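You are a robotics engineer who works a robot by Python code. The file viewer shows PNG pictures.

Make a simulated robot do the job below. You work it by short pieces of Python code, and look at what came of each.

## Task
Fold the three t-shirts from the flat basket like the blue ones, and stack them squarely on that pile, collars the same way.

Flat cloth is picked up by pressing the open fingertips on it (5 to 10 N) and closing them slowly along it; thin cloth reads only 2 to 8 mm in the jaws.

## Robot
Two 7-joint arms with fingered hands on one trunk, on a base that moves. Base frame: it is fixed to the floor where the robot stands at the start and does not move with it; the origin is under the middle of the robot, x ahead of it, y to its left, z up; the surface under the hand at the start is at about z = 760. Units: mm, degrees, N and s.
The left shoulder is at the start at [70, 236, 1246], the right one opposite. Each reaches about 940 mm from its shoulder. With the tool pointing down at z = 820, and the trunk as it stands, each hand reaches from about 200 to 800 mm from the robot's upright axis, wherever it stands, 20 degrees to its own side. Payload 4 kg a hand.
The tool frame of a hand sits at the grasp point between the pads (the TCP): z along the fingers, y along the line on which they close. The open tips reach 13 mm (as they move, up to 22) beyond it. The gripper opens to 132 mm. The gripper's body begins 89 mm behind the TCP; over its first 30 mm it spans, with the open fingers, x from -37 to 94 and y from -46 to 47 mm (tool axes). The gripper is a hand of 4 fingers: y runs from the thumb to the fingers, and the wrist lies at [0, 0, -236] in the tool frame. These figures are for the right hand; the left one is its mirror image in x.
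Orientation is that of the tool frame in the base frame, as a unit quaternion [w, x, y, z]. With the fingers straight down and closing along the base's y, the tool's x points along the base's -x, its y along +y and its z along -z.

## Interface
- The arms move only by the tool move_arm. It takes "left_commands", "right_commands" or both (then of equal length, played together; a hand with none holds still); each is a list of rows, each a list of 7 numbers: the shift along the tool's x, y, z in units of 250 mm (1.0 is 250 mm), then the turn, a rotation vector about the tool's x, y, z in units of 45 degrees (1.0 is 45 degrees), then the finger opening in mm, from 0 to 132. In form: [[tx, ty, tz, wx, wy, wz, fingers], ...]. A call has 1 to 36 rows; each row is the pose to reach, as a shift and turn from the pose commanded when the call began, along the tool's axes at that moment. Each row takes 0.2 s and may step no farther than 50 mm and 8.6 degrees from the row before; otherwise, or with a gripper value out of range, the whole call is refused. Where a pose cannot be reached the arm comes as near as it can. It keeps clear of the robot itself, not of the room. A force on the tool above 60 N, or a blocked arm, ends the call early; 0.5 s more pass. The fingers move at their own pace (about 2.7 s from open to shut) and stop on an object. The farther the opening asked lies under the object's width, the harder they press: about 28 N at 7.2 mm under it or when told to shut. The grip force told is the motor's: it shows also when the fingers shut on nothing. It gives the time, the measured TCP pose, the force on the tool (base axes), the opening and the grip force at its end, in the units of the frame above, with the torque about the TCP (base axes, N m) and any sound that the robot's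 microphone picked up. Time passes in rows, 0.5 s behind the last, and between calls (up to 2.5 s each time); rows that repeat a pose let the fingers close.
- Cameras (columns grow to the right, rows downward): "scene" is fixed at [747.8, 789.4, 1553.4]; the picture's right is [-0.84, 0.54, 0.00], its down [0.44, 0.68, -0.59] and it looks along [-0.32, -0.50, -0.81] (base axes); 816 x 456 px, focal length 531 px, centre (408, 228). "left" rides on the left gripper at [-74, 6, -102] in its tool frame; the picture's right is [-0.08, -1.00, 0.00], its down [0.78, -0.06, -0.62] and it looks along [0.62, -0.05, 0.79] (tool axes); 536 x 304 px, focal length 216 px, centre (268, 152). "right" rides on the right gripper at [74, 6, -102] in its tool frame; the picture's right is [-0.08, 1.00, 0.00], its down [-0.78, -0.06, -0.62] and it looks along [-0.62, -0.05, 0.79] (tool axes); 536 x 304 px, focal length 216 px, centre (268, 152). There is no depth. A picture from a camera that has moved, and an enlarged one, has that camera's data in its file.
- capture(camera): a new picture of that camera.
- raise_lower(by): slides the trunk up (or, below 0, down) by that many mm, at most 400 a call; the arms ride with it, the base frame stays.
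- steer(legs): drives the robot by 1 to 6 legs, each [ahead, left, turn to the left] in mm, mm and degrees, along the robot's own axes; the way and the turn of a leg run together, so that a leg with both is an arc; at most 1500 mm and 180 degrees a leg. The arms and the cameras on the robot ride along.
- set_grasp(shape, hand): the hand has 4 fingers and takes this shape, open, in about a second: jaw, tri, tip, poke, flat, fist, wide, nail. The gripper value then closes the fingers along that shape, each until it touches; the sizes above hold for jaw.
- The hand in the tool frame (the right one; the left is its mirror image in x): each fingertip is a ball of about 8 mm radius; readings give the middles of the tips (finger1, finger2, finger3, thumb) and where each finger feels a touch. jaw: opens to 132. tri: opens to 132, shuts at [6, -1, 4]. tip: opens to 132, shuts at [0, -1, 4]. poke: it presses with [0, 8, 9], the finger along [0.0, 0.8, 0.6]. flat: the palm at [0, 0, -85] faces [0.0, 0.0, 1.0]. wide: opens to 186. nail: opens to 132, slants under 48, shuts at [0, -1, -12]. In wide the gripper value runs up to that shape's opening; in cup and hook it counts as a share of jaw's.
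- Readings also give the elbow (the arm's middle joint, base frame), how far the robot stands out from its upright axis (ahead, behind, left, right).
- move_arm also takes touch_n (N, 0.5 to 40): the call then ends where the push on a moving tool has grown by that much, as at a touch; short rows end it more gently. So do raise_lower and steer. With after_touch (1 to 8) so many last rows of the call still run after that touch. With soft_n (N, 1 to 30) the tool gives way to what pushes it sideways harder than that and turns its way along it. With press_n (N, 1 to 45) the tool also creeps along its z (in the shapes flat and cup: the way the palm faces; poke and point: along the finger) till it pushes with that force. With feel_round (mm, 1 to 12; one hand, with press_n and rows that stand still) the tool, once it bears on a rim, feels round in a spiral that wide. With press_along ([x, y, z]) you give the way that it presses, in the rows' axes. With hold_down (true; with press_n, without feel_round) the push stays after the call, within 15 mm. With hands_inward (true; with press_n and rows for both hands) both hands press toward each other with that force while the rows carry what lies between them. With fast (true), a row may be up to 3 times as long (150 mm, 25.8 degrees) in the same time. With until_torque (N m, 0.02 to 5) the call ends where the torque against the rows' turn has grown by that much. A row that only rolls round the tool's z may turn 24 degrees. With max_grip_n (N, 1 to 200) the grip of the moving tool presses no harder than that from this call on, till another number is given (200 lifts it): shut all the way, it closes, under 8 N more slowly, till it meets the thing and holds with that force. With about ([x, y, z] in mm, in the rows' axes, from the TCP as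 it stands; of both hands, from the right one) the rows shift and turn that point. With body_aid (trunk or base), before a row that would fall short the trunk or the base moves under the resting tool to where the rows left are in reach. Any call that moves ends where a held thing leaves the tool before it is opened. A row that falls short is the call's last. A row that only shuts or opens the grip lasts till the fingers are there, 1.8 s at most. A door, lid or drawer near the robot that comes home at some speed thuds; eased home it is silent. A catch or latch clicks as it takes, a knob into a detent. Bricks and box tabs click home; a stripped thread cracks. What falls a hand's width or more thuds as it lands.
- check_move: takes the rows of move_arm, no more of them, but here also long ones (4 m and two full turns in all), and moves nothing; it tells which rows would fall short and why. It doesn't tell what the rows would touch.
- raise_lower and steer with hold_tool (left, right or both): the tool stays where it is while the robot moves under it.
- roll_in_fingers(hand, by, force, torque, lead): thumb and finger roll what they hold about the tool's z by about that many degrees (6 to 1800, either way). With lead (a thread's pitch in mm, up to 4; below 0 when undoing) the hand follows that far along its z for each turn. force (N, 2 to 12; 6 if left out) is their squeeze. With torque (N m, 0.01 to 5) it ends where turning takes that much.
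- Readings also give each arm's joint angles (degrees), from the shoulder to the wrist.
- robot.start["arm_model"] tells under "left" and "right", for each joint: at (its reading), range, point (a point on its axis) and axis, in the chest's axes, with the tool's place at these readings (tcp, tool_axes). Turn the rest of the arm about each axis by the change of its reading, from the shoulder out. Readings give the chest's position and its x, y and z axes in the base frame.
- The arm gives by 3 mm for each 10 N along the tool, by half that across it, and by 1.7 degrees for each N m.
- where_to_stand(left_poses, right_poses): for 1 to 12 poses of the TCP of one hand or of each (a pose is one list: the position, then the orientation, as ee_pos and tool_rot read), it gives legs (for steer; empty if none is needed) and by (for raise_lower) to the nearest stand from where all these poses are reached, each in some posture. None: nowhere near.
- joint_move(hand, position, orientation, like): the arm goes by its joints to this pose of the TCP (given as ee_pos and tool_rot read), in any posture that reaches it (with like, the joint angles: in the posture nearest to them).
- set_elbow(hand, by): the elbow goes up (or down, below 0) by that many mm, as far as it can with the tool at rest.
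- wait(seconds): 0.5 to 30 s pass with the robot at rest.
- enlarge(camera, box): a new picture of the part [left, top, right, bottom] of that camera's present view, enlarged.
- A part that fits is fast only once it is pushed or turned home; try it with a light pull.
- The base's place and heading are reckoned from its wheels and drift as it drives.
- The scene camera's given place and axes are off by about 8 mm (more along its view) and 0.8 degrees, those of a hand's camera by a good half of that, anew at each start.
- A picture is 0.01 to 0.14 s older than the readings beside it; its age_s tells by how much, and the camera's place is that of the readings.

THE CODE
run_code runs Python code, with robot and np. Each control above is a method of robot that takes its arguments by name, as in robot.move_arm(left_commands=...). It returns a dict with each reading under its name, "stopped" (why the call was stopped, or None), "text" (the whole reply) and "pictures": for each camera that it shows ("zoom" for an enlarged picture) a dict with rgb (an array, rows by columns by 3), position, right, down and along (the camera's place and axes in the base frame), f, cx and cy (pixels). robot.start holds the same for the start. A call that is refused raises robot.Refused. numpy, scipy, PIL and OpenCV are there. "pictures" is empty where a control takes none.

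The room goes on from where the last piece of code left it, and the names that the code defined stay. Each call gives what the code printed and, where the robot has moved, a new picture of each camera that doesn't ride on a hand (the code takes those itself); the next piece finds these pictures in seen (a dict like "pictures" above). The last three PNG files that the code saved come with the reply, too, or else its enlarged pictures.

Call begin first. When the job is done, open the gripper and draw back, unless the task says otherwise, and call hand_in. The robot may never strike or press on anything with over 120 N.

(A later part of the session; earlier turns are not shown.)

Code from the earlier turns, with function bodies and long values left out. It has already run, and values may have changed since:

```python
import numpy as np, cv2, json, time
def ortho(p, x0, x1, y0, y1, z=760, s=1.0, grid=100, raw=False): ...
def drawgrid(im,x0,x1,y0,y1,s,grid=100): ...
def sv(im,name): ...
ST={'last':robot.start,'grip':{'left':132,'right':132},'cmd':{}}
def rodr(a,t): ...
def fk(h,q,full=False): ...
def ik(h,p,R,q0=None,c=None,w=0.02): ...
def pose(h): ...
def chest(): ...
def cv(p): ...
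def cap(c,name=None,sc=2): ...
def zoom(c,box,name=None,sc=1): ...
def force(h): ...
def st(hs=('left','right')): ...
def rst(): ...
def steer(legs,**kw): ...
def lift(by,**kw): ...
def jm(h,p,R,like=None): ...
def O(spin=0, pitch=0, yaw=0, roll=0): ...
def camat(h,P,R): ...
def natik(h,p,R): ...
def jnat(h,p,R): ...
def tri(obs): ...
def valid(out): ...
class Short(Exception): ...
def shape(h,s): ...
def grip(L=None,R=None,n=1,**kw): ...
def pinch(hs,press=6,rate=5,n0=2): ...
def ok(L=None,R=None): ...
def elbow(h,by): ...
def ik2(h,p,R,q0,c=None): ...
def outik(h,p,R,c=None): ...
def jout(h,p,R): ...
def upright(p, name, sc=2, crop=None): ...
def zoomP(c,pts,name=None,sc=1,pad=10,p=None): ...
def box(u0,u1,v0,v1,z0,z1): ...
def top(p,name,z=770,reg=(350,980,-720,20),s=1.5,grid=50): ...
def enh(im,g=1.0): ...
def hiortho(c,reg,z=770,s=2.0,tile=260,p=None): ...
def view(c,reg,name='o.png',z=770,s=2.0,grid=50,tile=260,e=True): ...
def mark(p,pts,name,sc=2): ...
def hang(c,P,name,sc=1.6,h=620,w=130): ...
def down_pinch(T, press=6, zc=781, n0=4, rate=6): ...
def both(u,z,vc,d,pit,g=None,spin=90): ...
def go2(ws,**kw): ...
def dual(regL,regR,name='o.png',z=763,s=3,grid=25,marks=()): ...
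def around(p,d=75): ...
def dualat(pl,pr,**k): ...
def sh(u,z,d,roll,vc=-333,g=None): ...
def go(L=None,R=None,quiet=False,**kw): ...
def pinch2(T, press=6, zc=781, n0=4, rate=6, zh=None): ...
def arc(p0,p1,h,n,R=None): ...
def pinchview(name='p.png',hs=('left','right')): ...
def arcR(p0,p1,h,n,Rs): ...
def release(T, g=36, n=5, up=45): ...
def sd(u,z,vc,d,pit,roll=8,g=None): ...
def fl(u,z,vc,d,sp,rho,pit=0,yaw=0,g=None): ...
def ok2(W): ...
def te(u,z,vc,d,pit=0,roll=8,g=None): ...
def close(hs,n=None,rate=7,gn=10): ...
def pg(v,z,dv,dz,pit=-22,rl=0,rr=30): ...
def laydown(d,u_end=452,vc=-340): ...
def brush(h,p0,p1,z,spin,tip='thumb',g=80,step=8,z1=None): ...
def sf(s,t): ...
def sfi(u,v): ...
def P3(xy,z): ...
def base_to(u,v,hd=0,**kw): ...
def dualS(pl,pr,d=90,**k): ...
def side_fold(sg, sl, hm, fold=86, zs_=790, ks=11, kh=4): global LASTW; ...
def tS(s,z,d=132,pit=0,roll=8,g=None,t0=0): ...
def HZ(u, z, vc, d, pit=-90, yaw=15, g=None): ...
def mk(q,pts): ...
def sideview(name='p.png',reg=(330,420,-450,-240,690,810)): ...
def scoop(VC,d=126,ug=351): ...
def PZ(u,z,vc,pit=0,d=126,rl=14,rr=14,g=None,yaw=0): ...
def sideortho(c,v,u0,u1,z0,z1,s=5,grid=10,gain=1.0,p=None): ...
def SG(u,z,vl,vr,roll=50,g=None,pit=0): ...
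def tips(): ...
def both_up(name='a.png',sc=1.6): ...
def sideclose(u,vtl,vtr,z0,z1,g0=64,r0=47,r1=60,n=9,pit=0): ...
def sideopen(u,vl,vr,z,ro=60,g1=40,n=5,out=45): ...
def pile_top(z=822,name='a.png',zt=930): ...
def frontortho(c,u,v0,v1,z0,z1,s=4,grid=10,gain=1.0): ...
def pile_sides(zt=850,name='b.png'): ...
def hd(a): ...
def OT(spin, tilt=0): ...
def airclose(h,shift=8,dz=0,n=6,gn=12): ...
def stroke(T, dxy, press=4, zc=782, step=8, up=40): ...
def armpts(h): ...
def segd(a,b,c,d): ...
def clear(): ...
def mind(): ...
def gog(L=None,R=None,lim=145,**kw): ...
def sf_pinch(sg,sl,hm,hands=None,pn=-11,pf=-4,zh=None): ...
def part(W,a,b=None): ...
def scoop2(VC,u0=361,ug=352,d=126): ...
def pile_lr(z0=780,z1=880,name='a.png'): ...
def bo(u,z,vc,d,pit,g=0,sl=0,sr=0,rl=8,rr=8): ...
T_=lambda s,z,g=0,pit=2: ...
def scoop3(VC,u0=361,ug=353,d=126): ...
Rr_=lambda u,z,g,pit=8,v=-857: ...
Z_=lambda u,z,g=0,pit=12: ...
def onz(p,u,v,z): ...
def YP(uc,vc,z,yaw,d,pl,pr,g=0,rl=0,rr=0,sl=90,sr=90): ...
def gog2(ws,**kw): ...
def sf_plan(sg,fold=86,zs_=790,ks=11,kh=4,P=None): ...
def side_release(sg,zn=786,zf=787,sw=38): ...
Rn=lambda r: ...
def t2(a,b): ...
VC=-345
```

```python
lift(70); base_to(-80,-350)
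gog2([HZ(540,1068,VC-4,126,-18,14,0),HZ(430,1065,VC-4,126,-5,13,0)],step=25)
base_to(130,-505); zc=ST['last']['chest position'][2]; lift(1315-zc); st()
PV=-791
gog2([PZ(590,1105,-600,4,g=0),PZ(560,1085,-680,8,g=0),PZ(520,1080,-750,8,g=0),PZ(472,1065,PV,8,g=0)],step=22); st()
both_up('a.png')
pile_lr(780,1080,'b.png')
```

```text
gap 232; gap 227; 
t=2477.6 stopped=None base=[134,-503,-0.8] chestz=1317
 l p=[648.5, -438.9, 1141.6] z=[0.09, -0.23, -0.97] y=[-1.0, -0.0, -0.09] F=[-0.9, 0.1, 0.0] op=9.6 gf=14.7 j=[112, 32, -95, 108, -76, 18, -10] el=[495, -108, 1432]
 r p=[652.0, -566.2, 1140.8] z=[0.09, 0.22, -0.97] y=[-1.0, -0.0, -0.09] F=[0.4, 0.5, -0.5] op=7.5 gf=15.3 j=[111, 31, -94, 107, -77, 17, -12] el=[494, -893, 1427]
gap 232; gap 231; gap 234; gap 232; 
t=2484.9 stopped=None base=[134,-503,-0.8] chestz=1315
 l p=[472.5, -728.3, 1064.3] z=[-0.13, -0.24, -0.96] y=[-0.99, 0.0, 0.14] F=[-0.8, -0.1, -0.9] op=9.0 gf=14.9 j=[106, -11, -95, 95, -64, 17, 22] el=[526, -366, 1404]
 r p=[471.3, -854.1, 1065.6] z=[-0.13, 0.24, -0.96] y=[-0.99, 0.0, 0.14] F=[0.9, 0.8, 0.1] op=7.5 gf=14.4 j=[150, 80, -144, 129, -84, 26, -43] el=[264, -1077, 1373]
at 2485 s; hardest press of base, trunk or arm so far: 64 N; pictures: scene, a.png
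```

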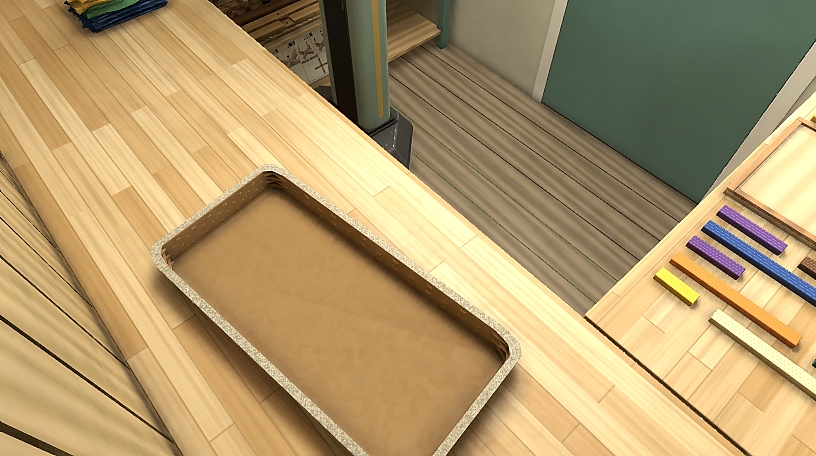

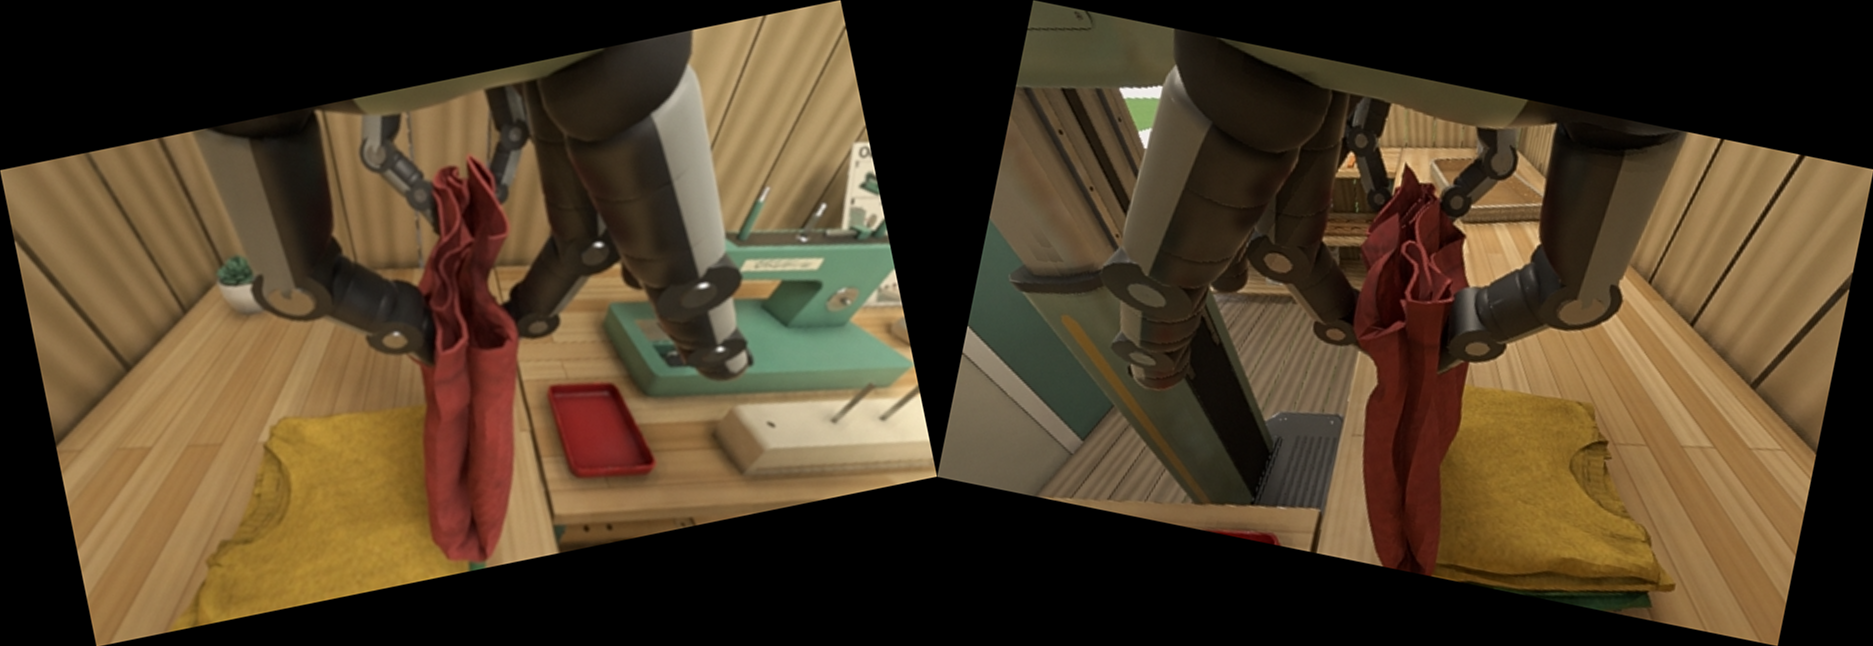

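```python
sv(np.hstack([sideortho('left',-706,400,700,780,1090,s=2.6,gain=1.2,p=cap('left')),sideortho('right',-878,400,700,780,1090,s=2.6,gain=1.5,p=cap('right'))]),'a.png')
sv(np.hstack([drawgrid(ortho(cap(c),420,720,-920,-660,z=852,s=2.6,raw=True),420,720,-920,-660,2.6,25) for c in('left','right')]),'b.png')
```

```text
at 2485 s; hardest press of base, trunk or arm so far: 64 N; pictures: a.png, b.png
```

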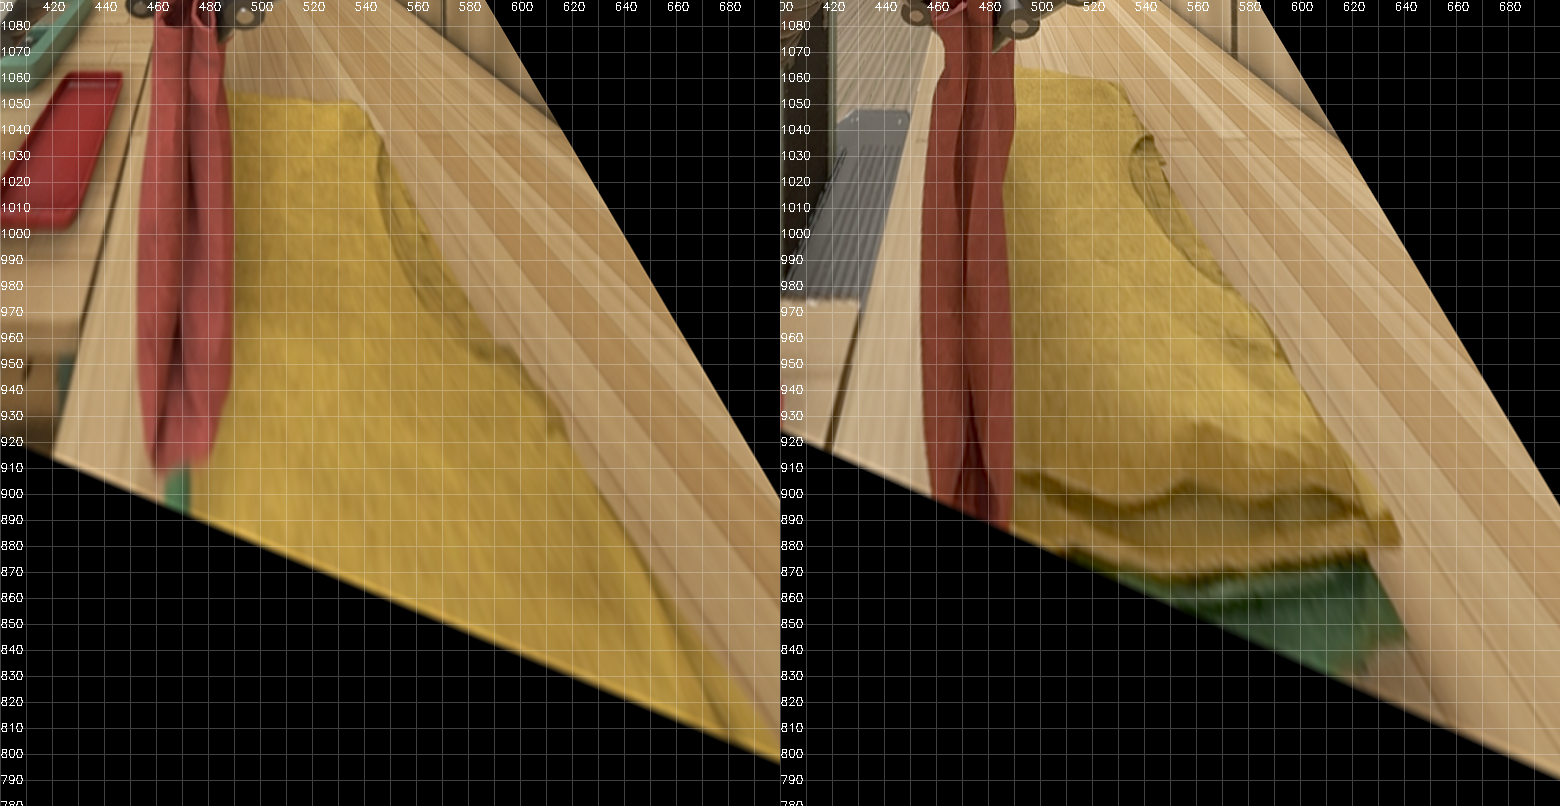

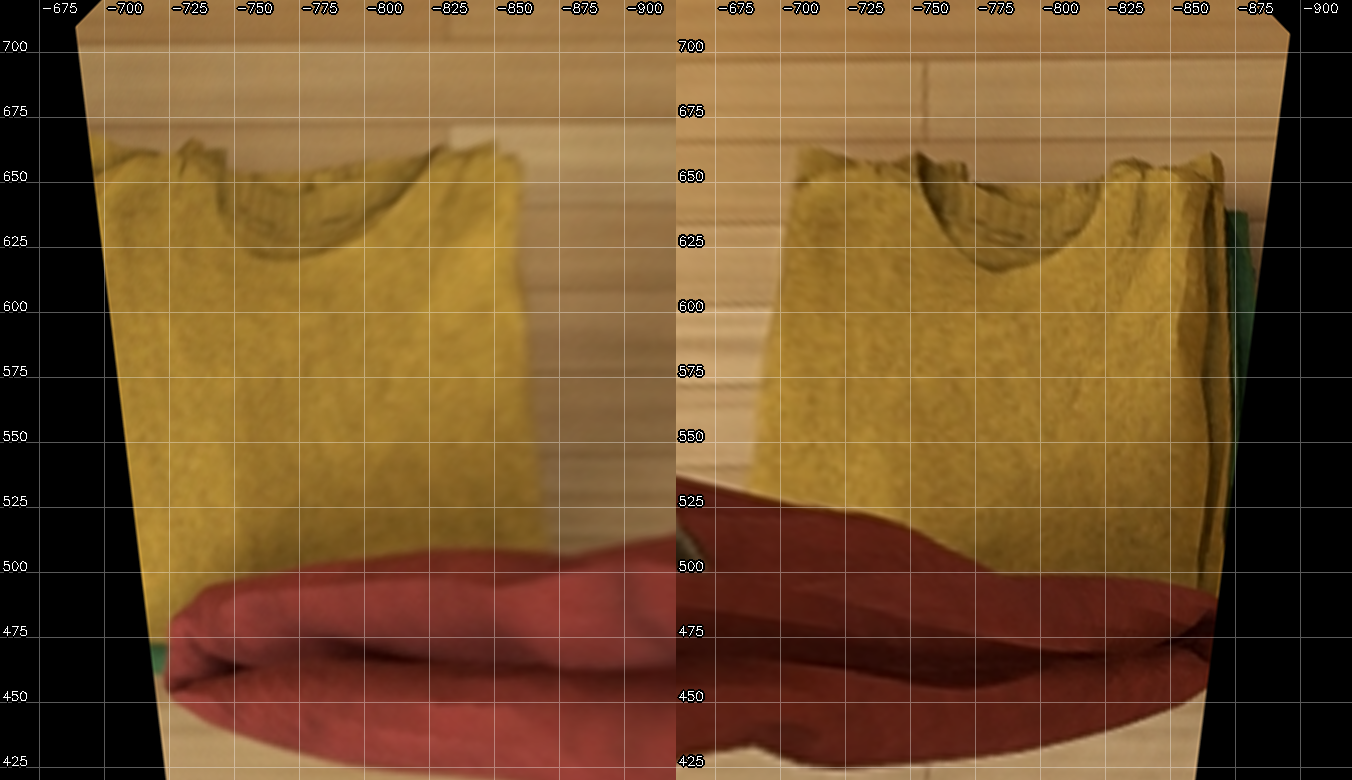

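```python
PV=-782
gog2([PZ(470,1040,PV,8,g=0),PZ(469,1026,PV,8,g=0)],step=10); st()
sv(np.hstack([sideortho('left',-698,400,620,780,1050,s=3,gain=1.2,p=cap('left')),sideortho('right',-872,400,620,780,1050,s=3,gain=1.5,p=cap('right'))]),'a.png')
sv(np.hstack([drawgrid(ortho(cap(c),420,720,-920,-660,z=852,s=2.6,raw=True),420,720,-920,-660,2.6,25) for c in('left','right')]),'b.png')
```

```text
gap 234; gap 234; 
t=2488.4 stopped=None base=[134,-503,-0.8] chestz=1313
 l p=[470.2, -717.3, 1025.9] z=[-0.13, -0.24, -0.96] y=[-0.99, 0.0, 0.14] F=[-0.6, 0.5, -0.2] op=9.0 gf=15.2 j=[102, -10, -98, 97, -62, 13, 22] el=[534, -358, 1377]
 r p=[468.9, -845.3, 1026.5] z=[-0.13, 0.24, -0.96] y=[-0.99, 0.0, 0.14] F=[0.4, 1.2, -0.6] op=7.5 gf=15.2 j=[138, 81, -138, 130, -80, 20, -42] el=[267, -1077, 1355]
at 2489 s; hardest press of base, trunk or arm so far: 64 N; pictures: scene, a.png, b.png
```

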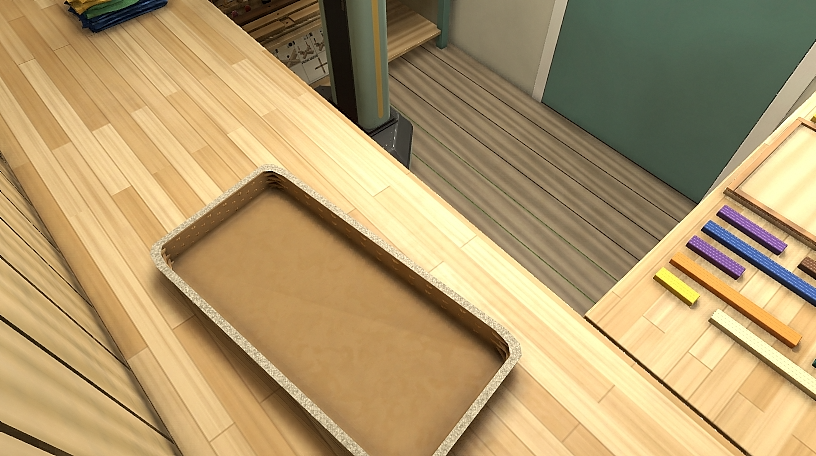

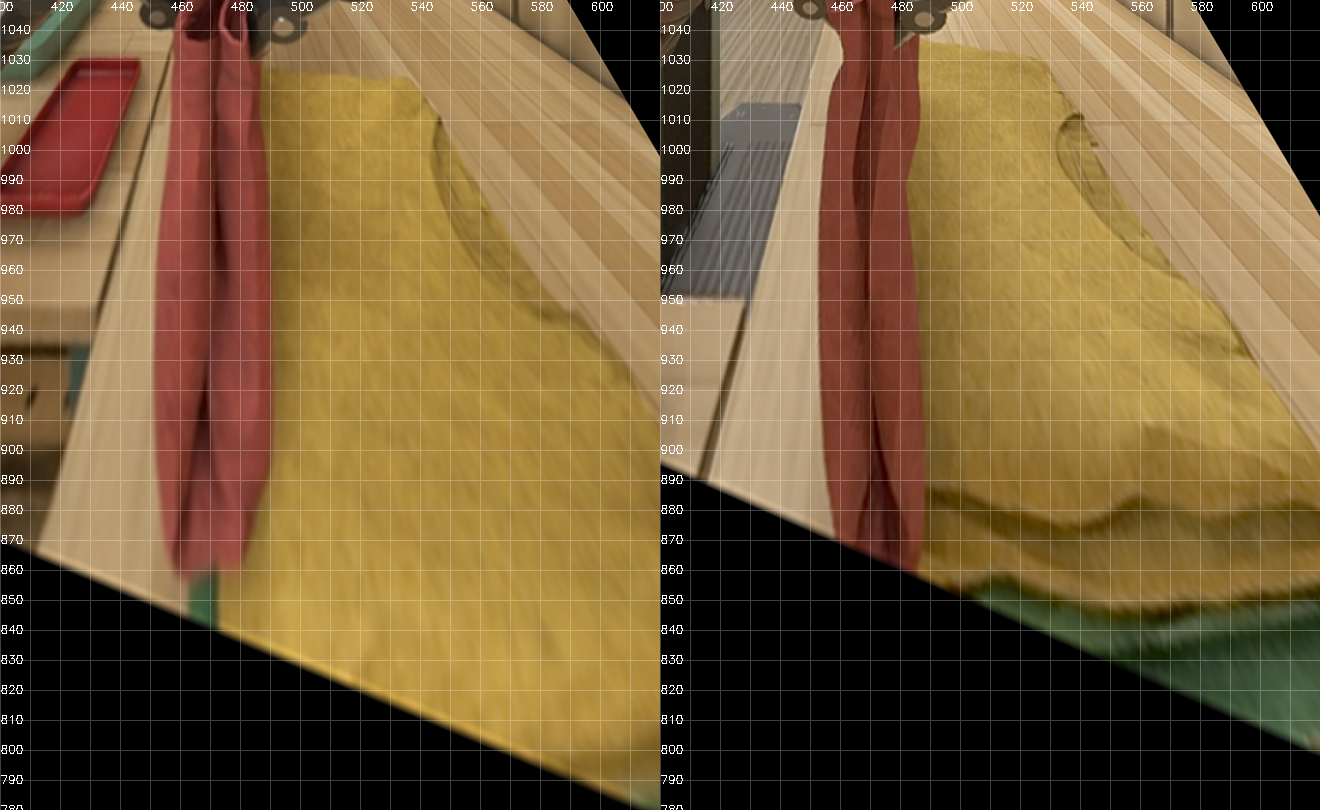

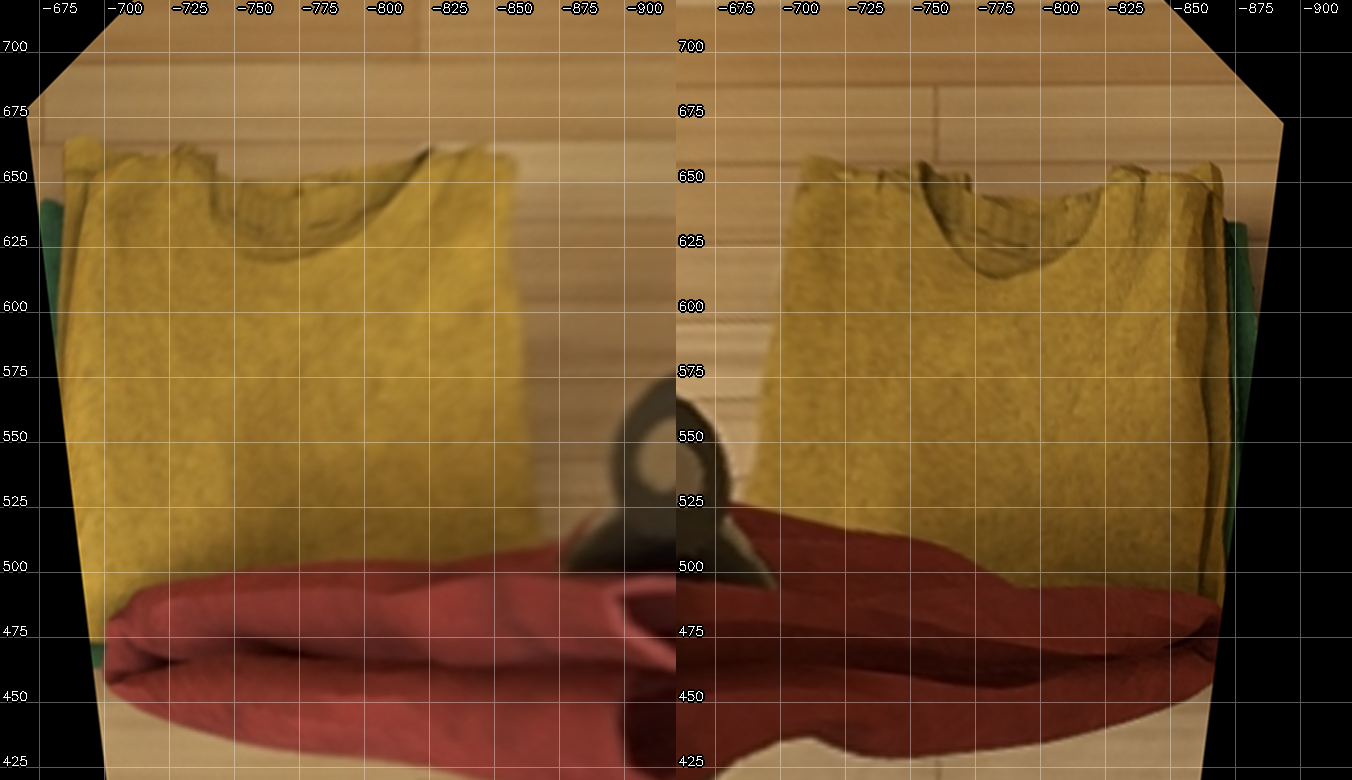

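```python
PV=-774
gog2([PZ(468,1027,PV,8,g=0),PZ(469,1015,PV,8,g=0),PZ(501,1005,PV,8,g=0),PZ(536,973,PV,8,g=0)],step=9); st()
sv(np.hstack([sideortho('left',-688,430,690,780,1000,s=3,gain=1.2,p=cap('left')),sideortho('right',-868,430,690,780,1000,s=3,gain=1.5,p=cap('right'))]),'a.png')
sv(np.hstack([drawgrid(ortho(cap(c),420,720,-920,-660,z=856,s=2.6,raw=True),420,720,-920,-660,2.6,25) for c in('left','right')]),'b.png')
```

```text
gap 234; gap 232; gap 234; gap 232; 
t=2493.6 stopped=None base=[134,-503,-0.8] chestz=1317
 l p=[536.8, -710.5, 973.0] z=[-0.13, -0.24, -0.96] y=[-0.99, 0.0, 0.14] F=[0.4, 0.4, 0.0] op=9.0 gf=14.9 j=[97, -10, -106, 86, -58, 14, 10] el=[539, -358, 1352]
 r p=[536.6, -835.7, 972.8] z=[-0.13, 0.24, -0.96] y=[-0.99, 0.0, 0.14] F=[0.7, -0.1, 1.0] op=7.5 gf=14.5 j=[115, 69, -128, 116, -69, 17, -44] el=[340, -1056, 1362]
at 2494 s; hardest press of base, trunk or arm so far: 64 N; pictures: scene, a.png, b.png
```

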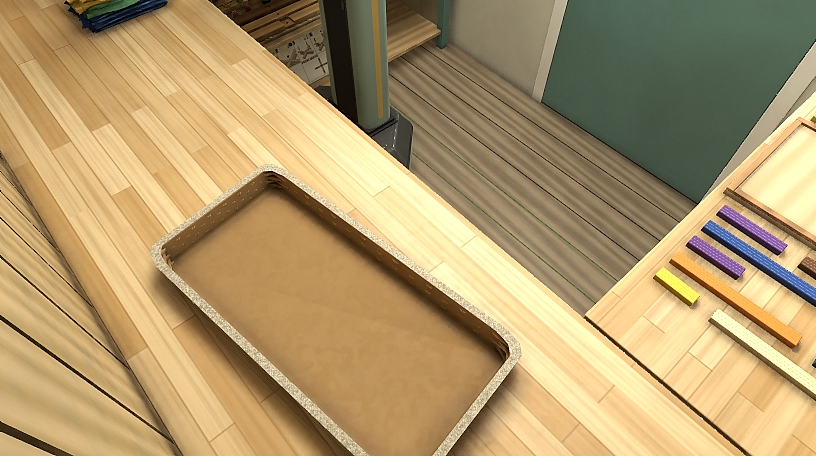

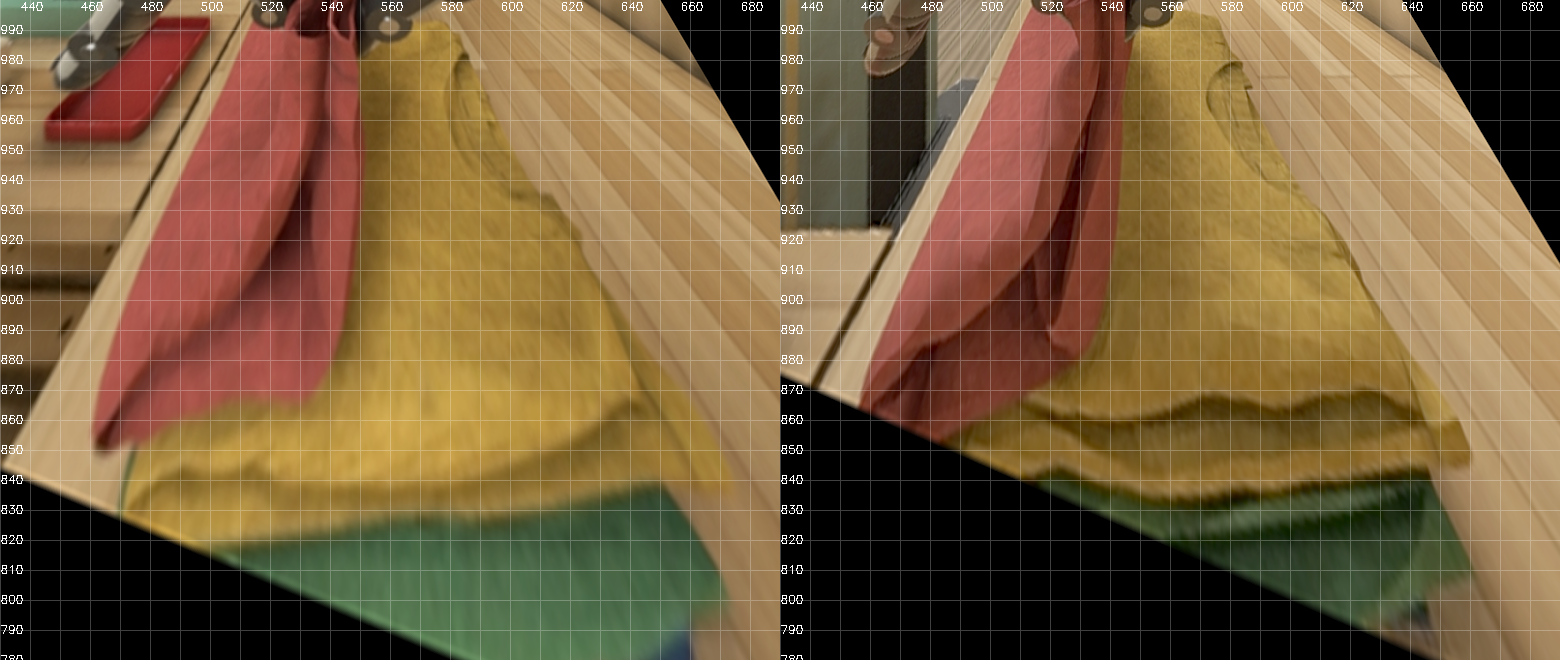

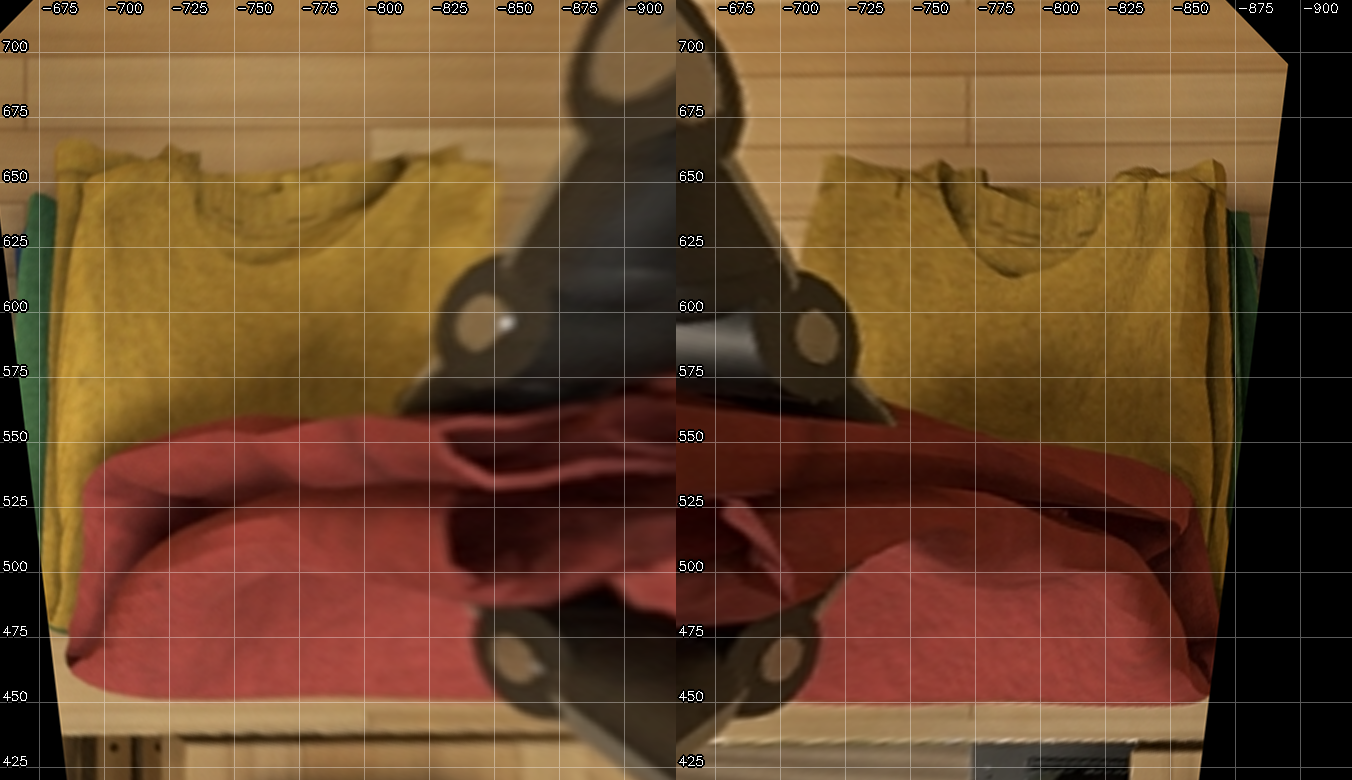

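```python
gog2([PZ(571,937,PV,8,g=0)],step=9)
lift(-55,hold_tool='both')
gog2([PZ(593,910,PV,10,g=0),PZ(609,887,PV,15,g=0)],step=9); st()
sv(np.vstack([sideortho('left',-688,430,700,780,930,s=3.4,gain=1.2,p=cap('left')),sideortho('right',-868,430,700,780,930,s=3.4,gain=1.5,p=cap('right'))]),'a.png')
both_up('b.png')
```

```text
gap 231; 
gap 234; gap 234; 
t=2500.2 stopped=None base=[134,-503,-0.8] chestz=1263
 l p=[608.9, -709.0, 887.9] z=[-0.25, -0.24, -0.94] y=[-0.97, 0.0, 0.26] F=[-0.4, 0.4, -0.6] op=9.0 gf=14.7 j=[94, -16, -114, 60, -57, 32, -5] el=[532, -393, 1269]
 r p=[608.7, -836.5, 886.4] z=[-0.25, 0.24, -0.94] y=[-0.97, -0.0, 0.25] F=[0.1, -0.4, 0.1] op=7.5 gf=14.7 j=[103, 53, -124, 92, -69, 27, -52] el=[429, -1001, 1299]
at 2500 s; hardest press of base, trunk or arm so far: 64 N; pictures: scene, a.png, b.png
```

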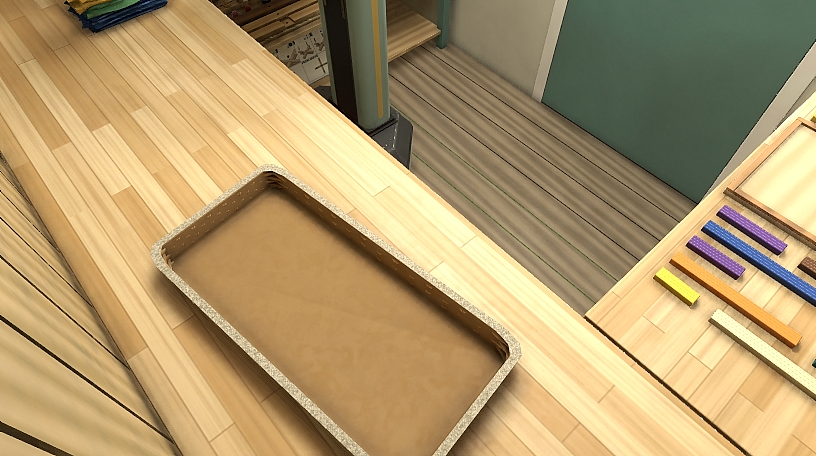

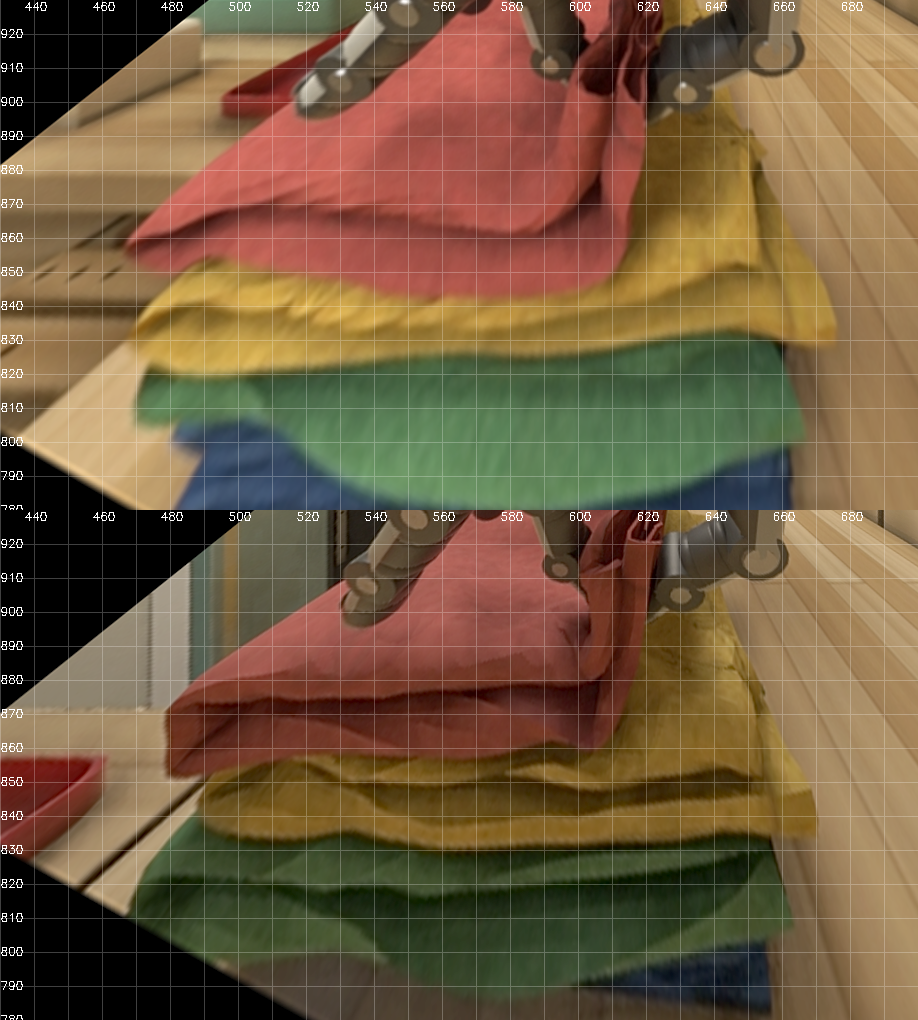

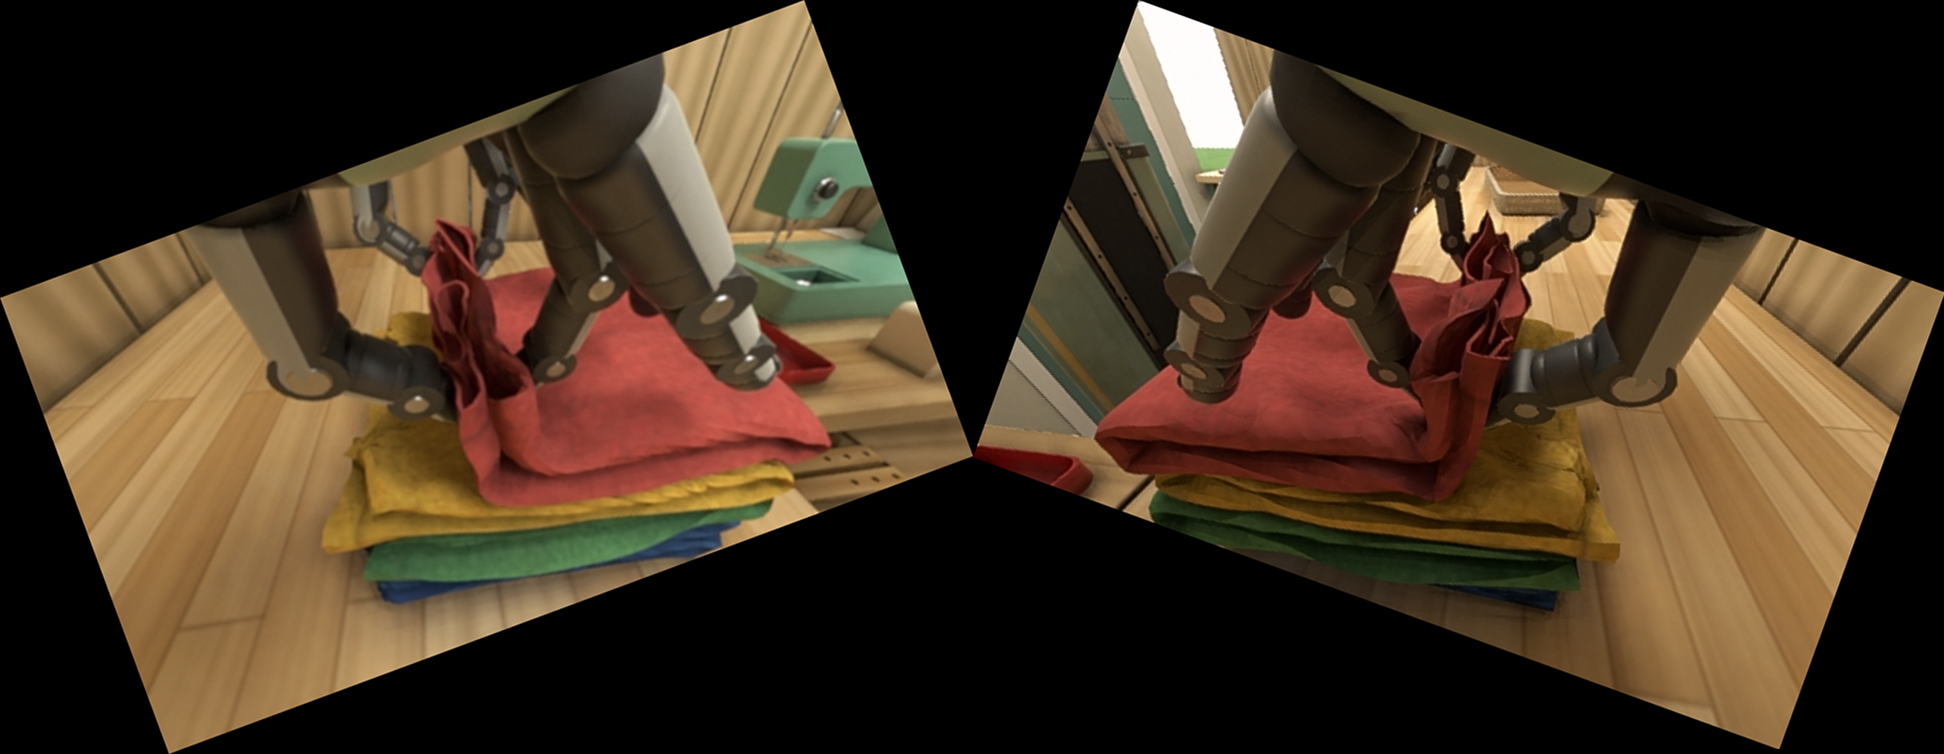

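```python
gog2([PZ(616,887,PV,15,g=0),PZ(624,885,PV,15,g=0)],step=5)
steer([[60,0,0]],hold_tool='both'); st()
sv(np.vstack([sideortho('left',-688,430,700,780,930,s=3.4,gain=1.2,p=cap('left')),sideortho('right',-868,430,700,780,930,s=3.4,gain=1.5,p=cap('right'))]),'a.png')
both_up('b.png')
```

```text
gap 234; gap 231; 
t=2504.6 stopped=None base=[192,-503,-0.5] chestz=1262
 l p=[622.4, -709.7, 884.4] z=[-0.25, -0.24, -0.94] y=[-0.97, 0.0, 0.26] F=[0.5, 0.6, -0.5] op=9.0 gf=14.7 j=[93, -12, -110, 72, -57, 24, 1] el=[600, -370, 1267]
 r p=[623.3, -836.6, 882.8] z=[-0.25, 0.25, -0.94] y=[-0.97, -0.01, 0.26] F=[0.3, 0.2, -0.1] op=7.5 gf=15.6 j=[103, 60, -123, 101, -70, 23, -49] el=[458, -1027, 1289]
at 2505 s; hardest press of base, trunk or arm so far: 64 N; pictures: scene, a.png, b.png
```

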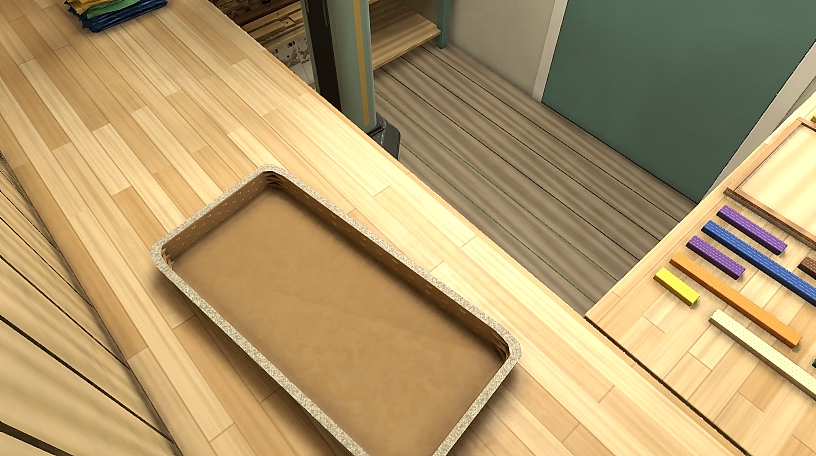

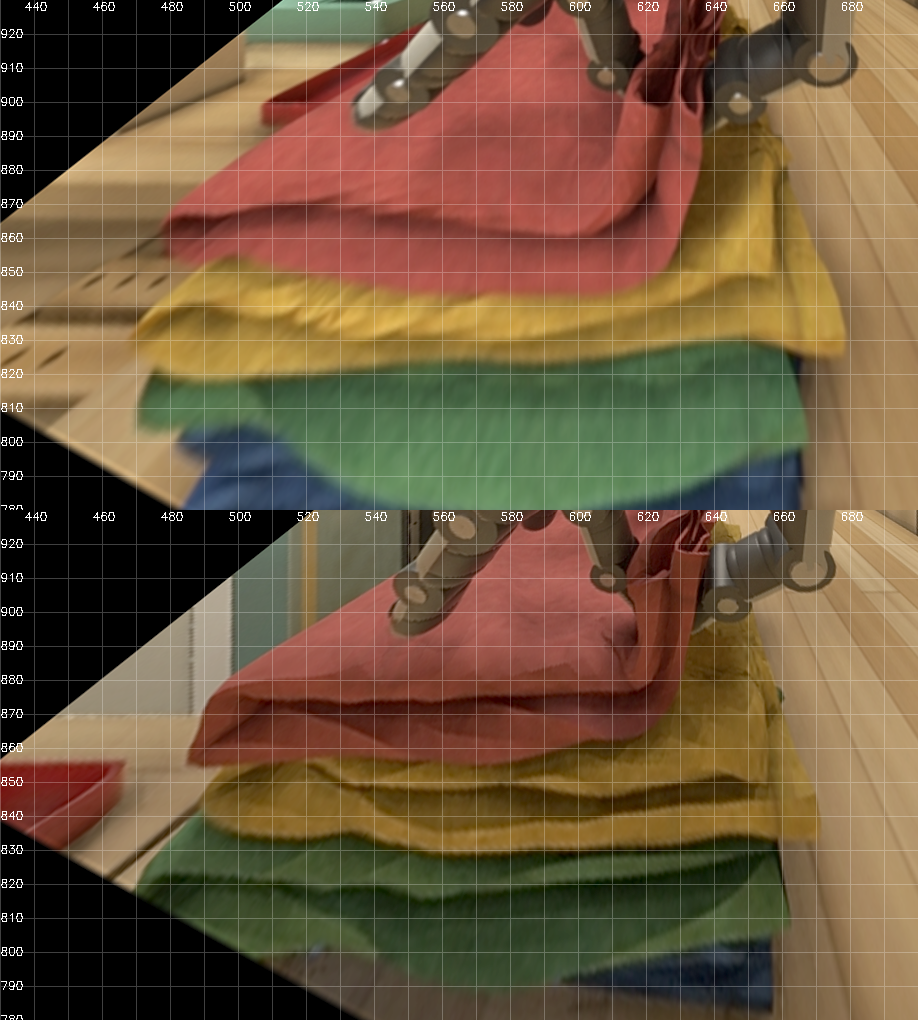

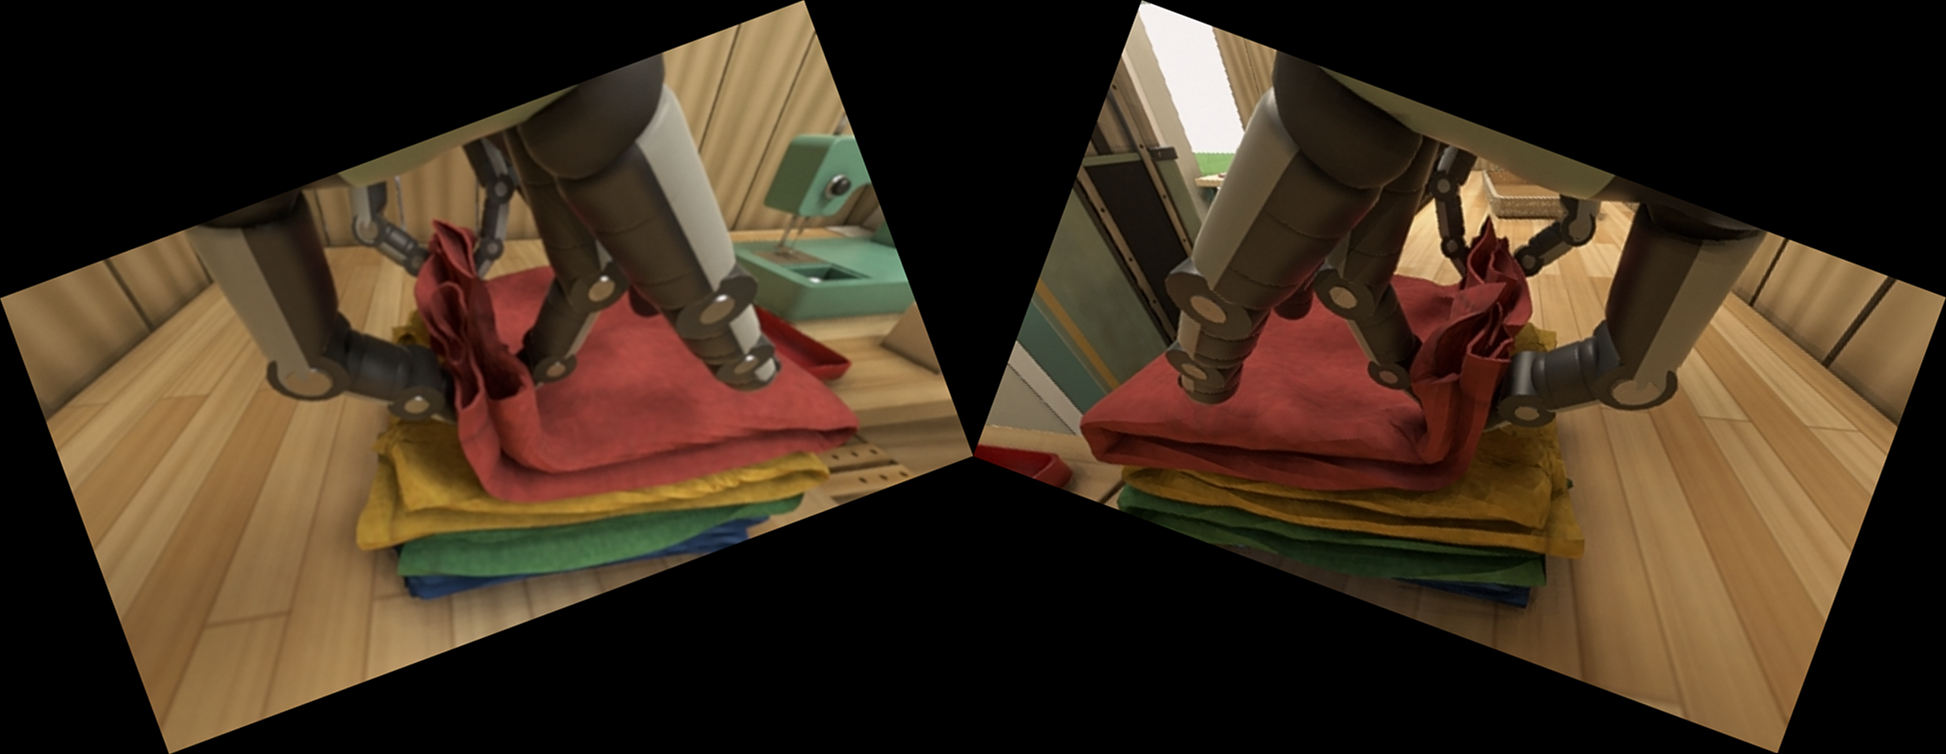

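```python
ks=[(625,885,15,14),(629,885,14,22),(635,885,12,30),(643,886,10,38),(653,887,8,42),(665,888,6,42),(679,889,5,42),(693,890,4,42),(706,892,4,42),(712,915,2,42),(712,950,0,42)]
go2([PZ(u,z,PV,p,g=g) for u,z,p,g in ks],check=False,step=16); st(); print(mind())
both_up('a.png')
sv(np.hstack([drawgrid(ortho(cap(c),430,720,-900,-650,z=875,s=2.8,raw=True),430,720,-900,-650,2.8,25) for c in('left','right')]),'b.png')
```

```text
t=2508.2 stopped=None base=[192,-502,-0.5] chestz=1260
 l p=[712.1, -710.5, 949.5] z=[-0.01, -0.24, -0.97] y=[-1.0, -0.0, 0.01] F=[0.0, 0.3, -0.6] op=41.4 gf=0.0 j=[102, -13, -109, 68, -59, 20, -3] el=[589, -375, 1317]
 r p=[709.6, -837.7, 950.6] z=[-0.0, 0.25, -0.97] y=[-1.0, -0.0, 0.0] F=[-0.7, -1.6, 0.6] op=41.6 gf=0.0 j=[110, 60, -119, 100, -68, 19, -50] el=[449, -1029, 1314]
234
at 2508 s; hardest press of base, trunk or arm so far: 64 N; pictures: scene, a.png, b.png
```

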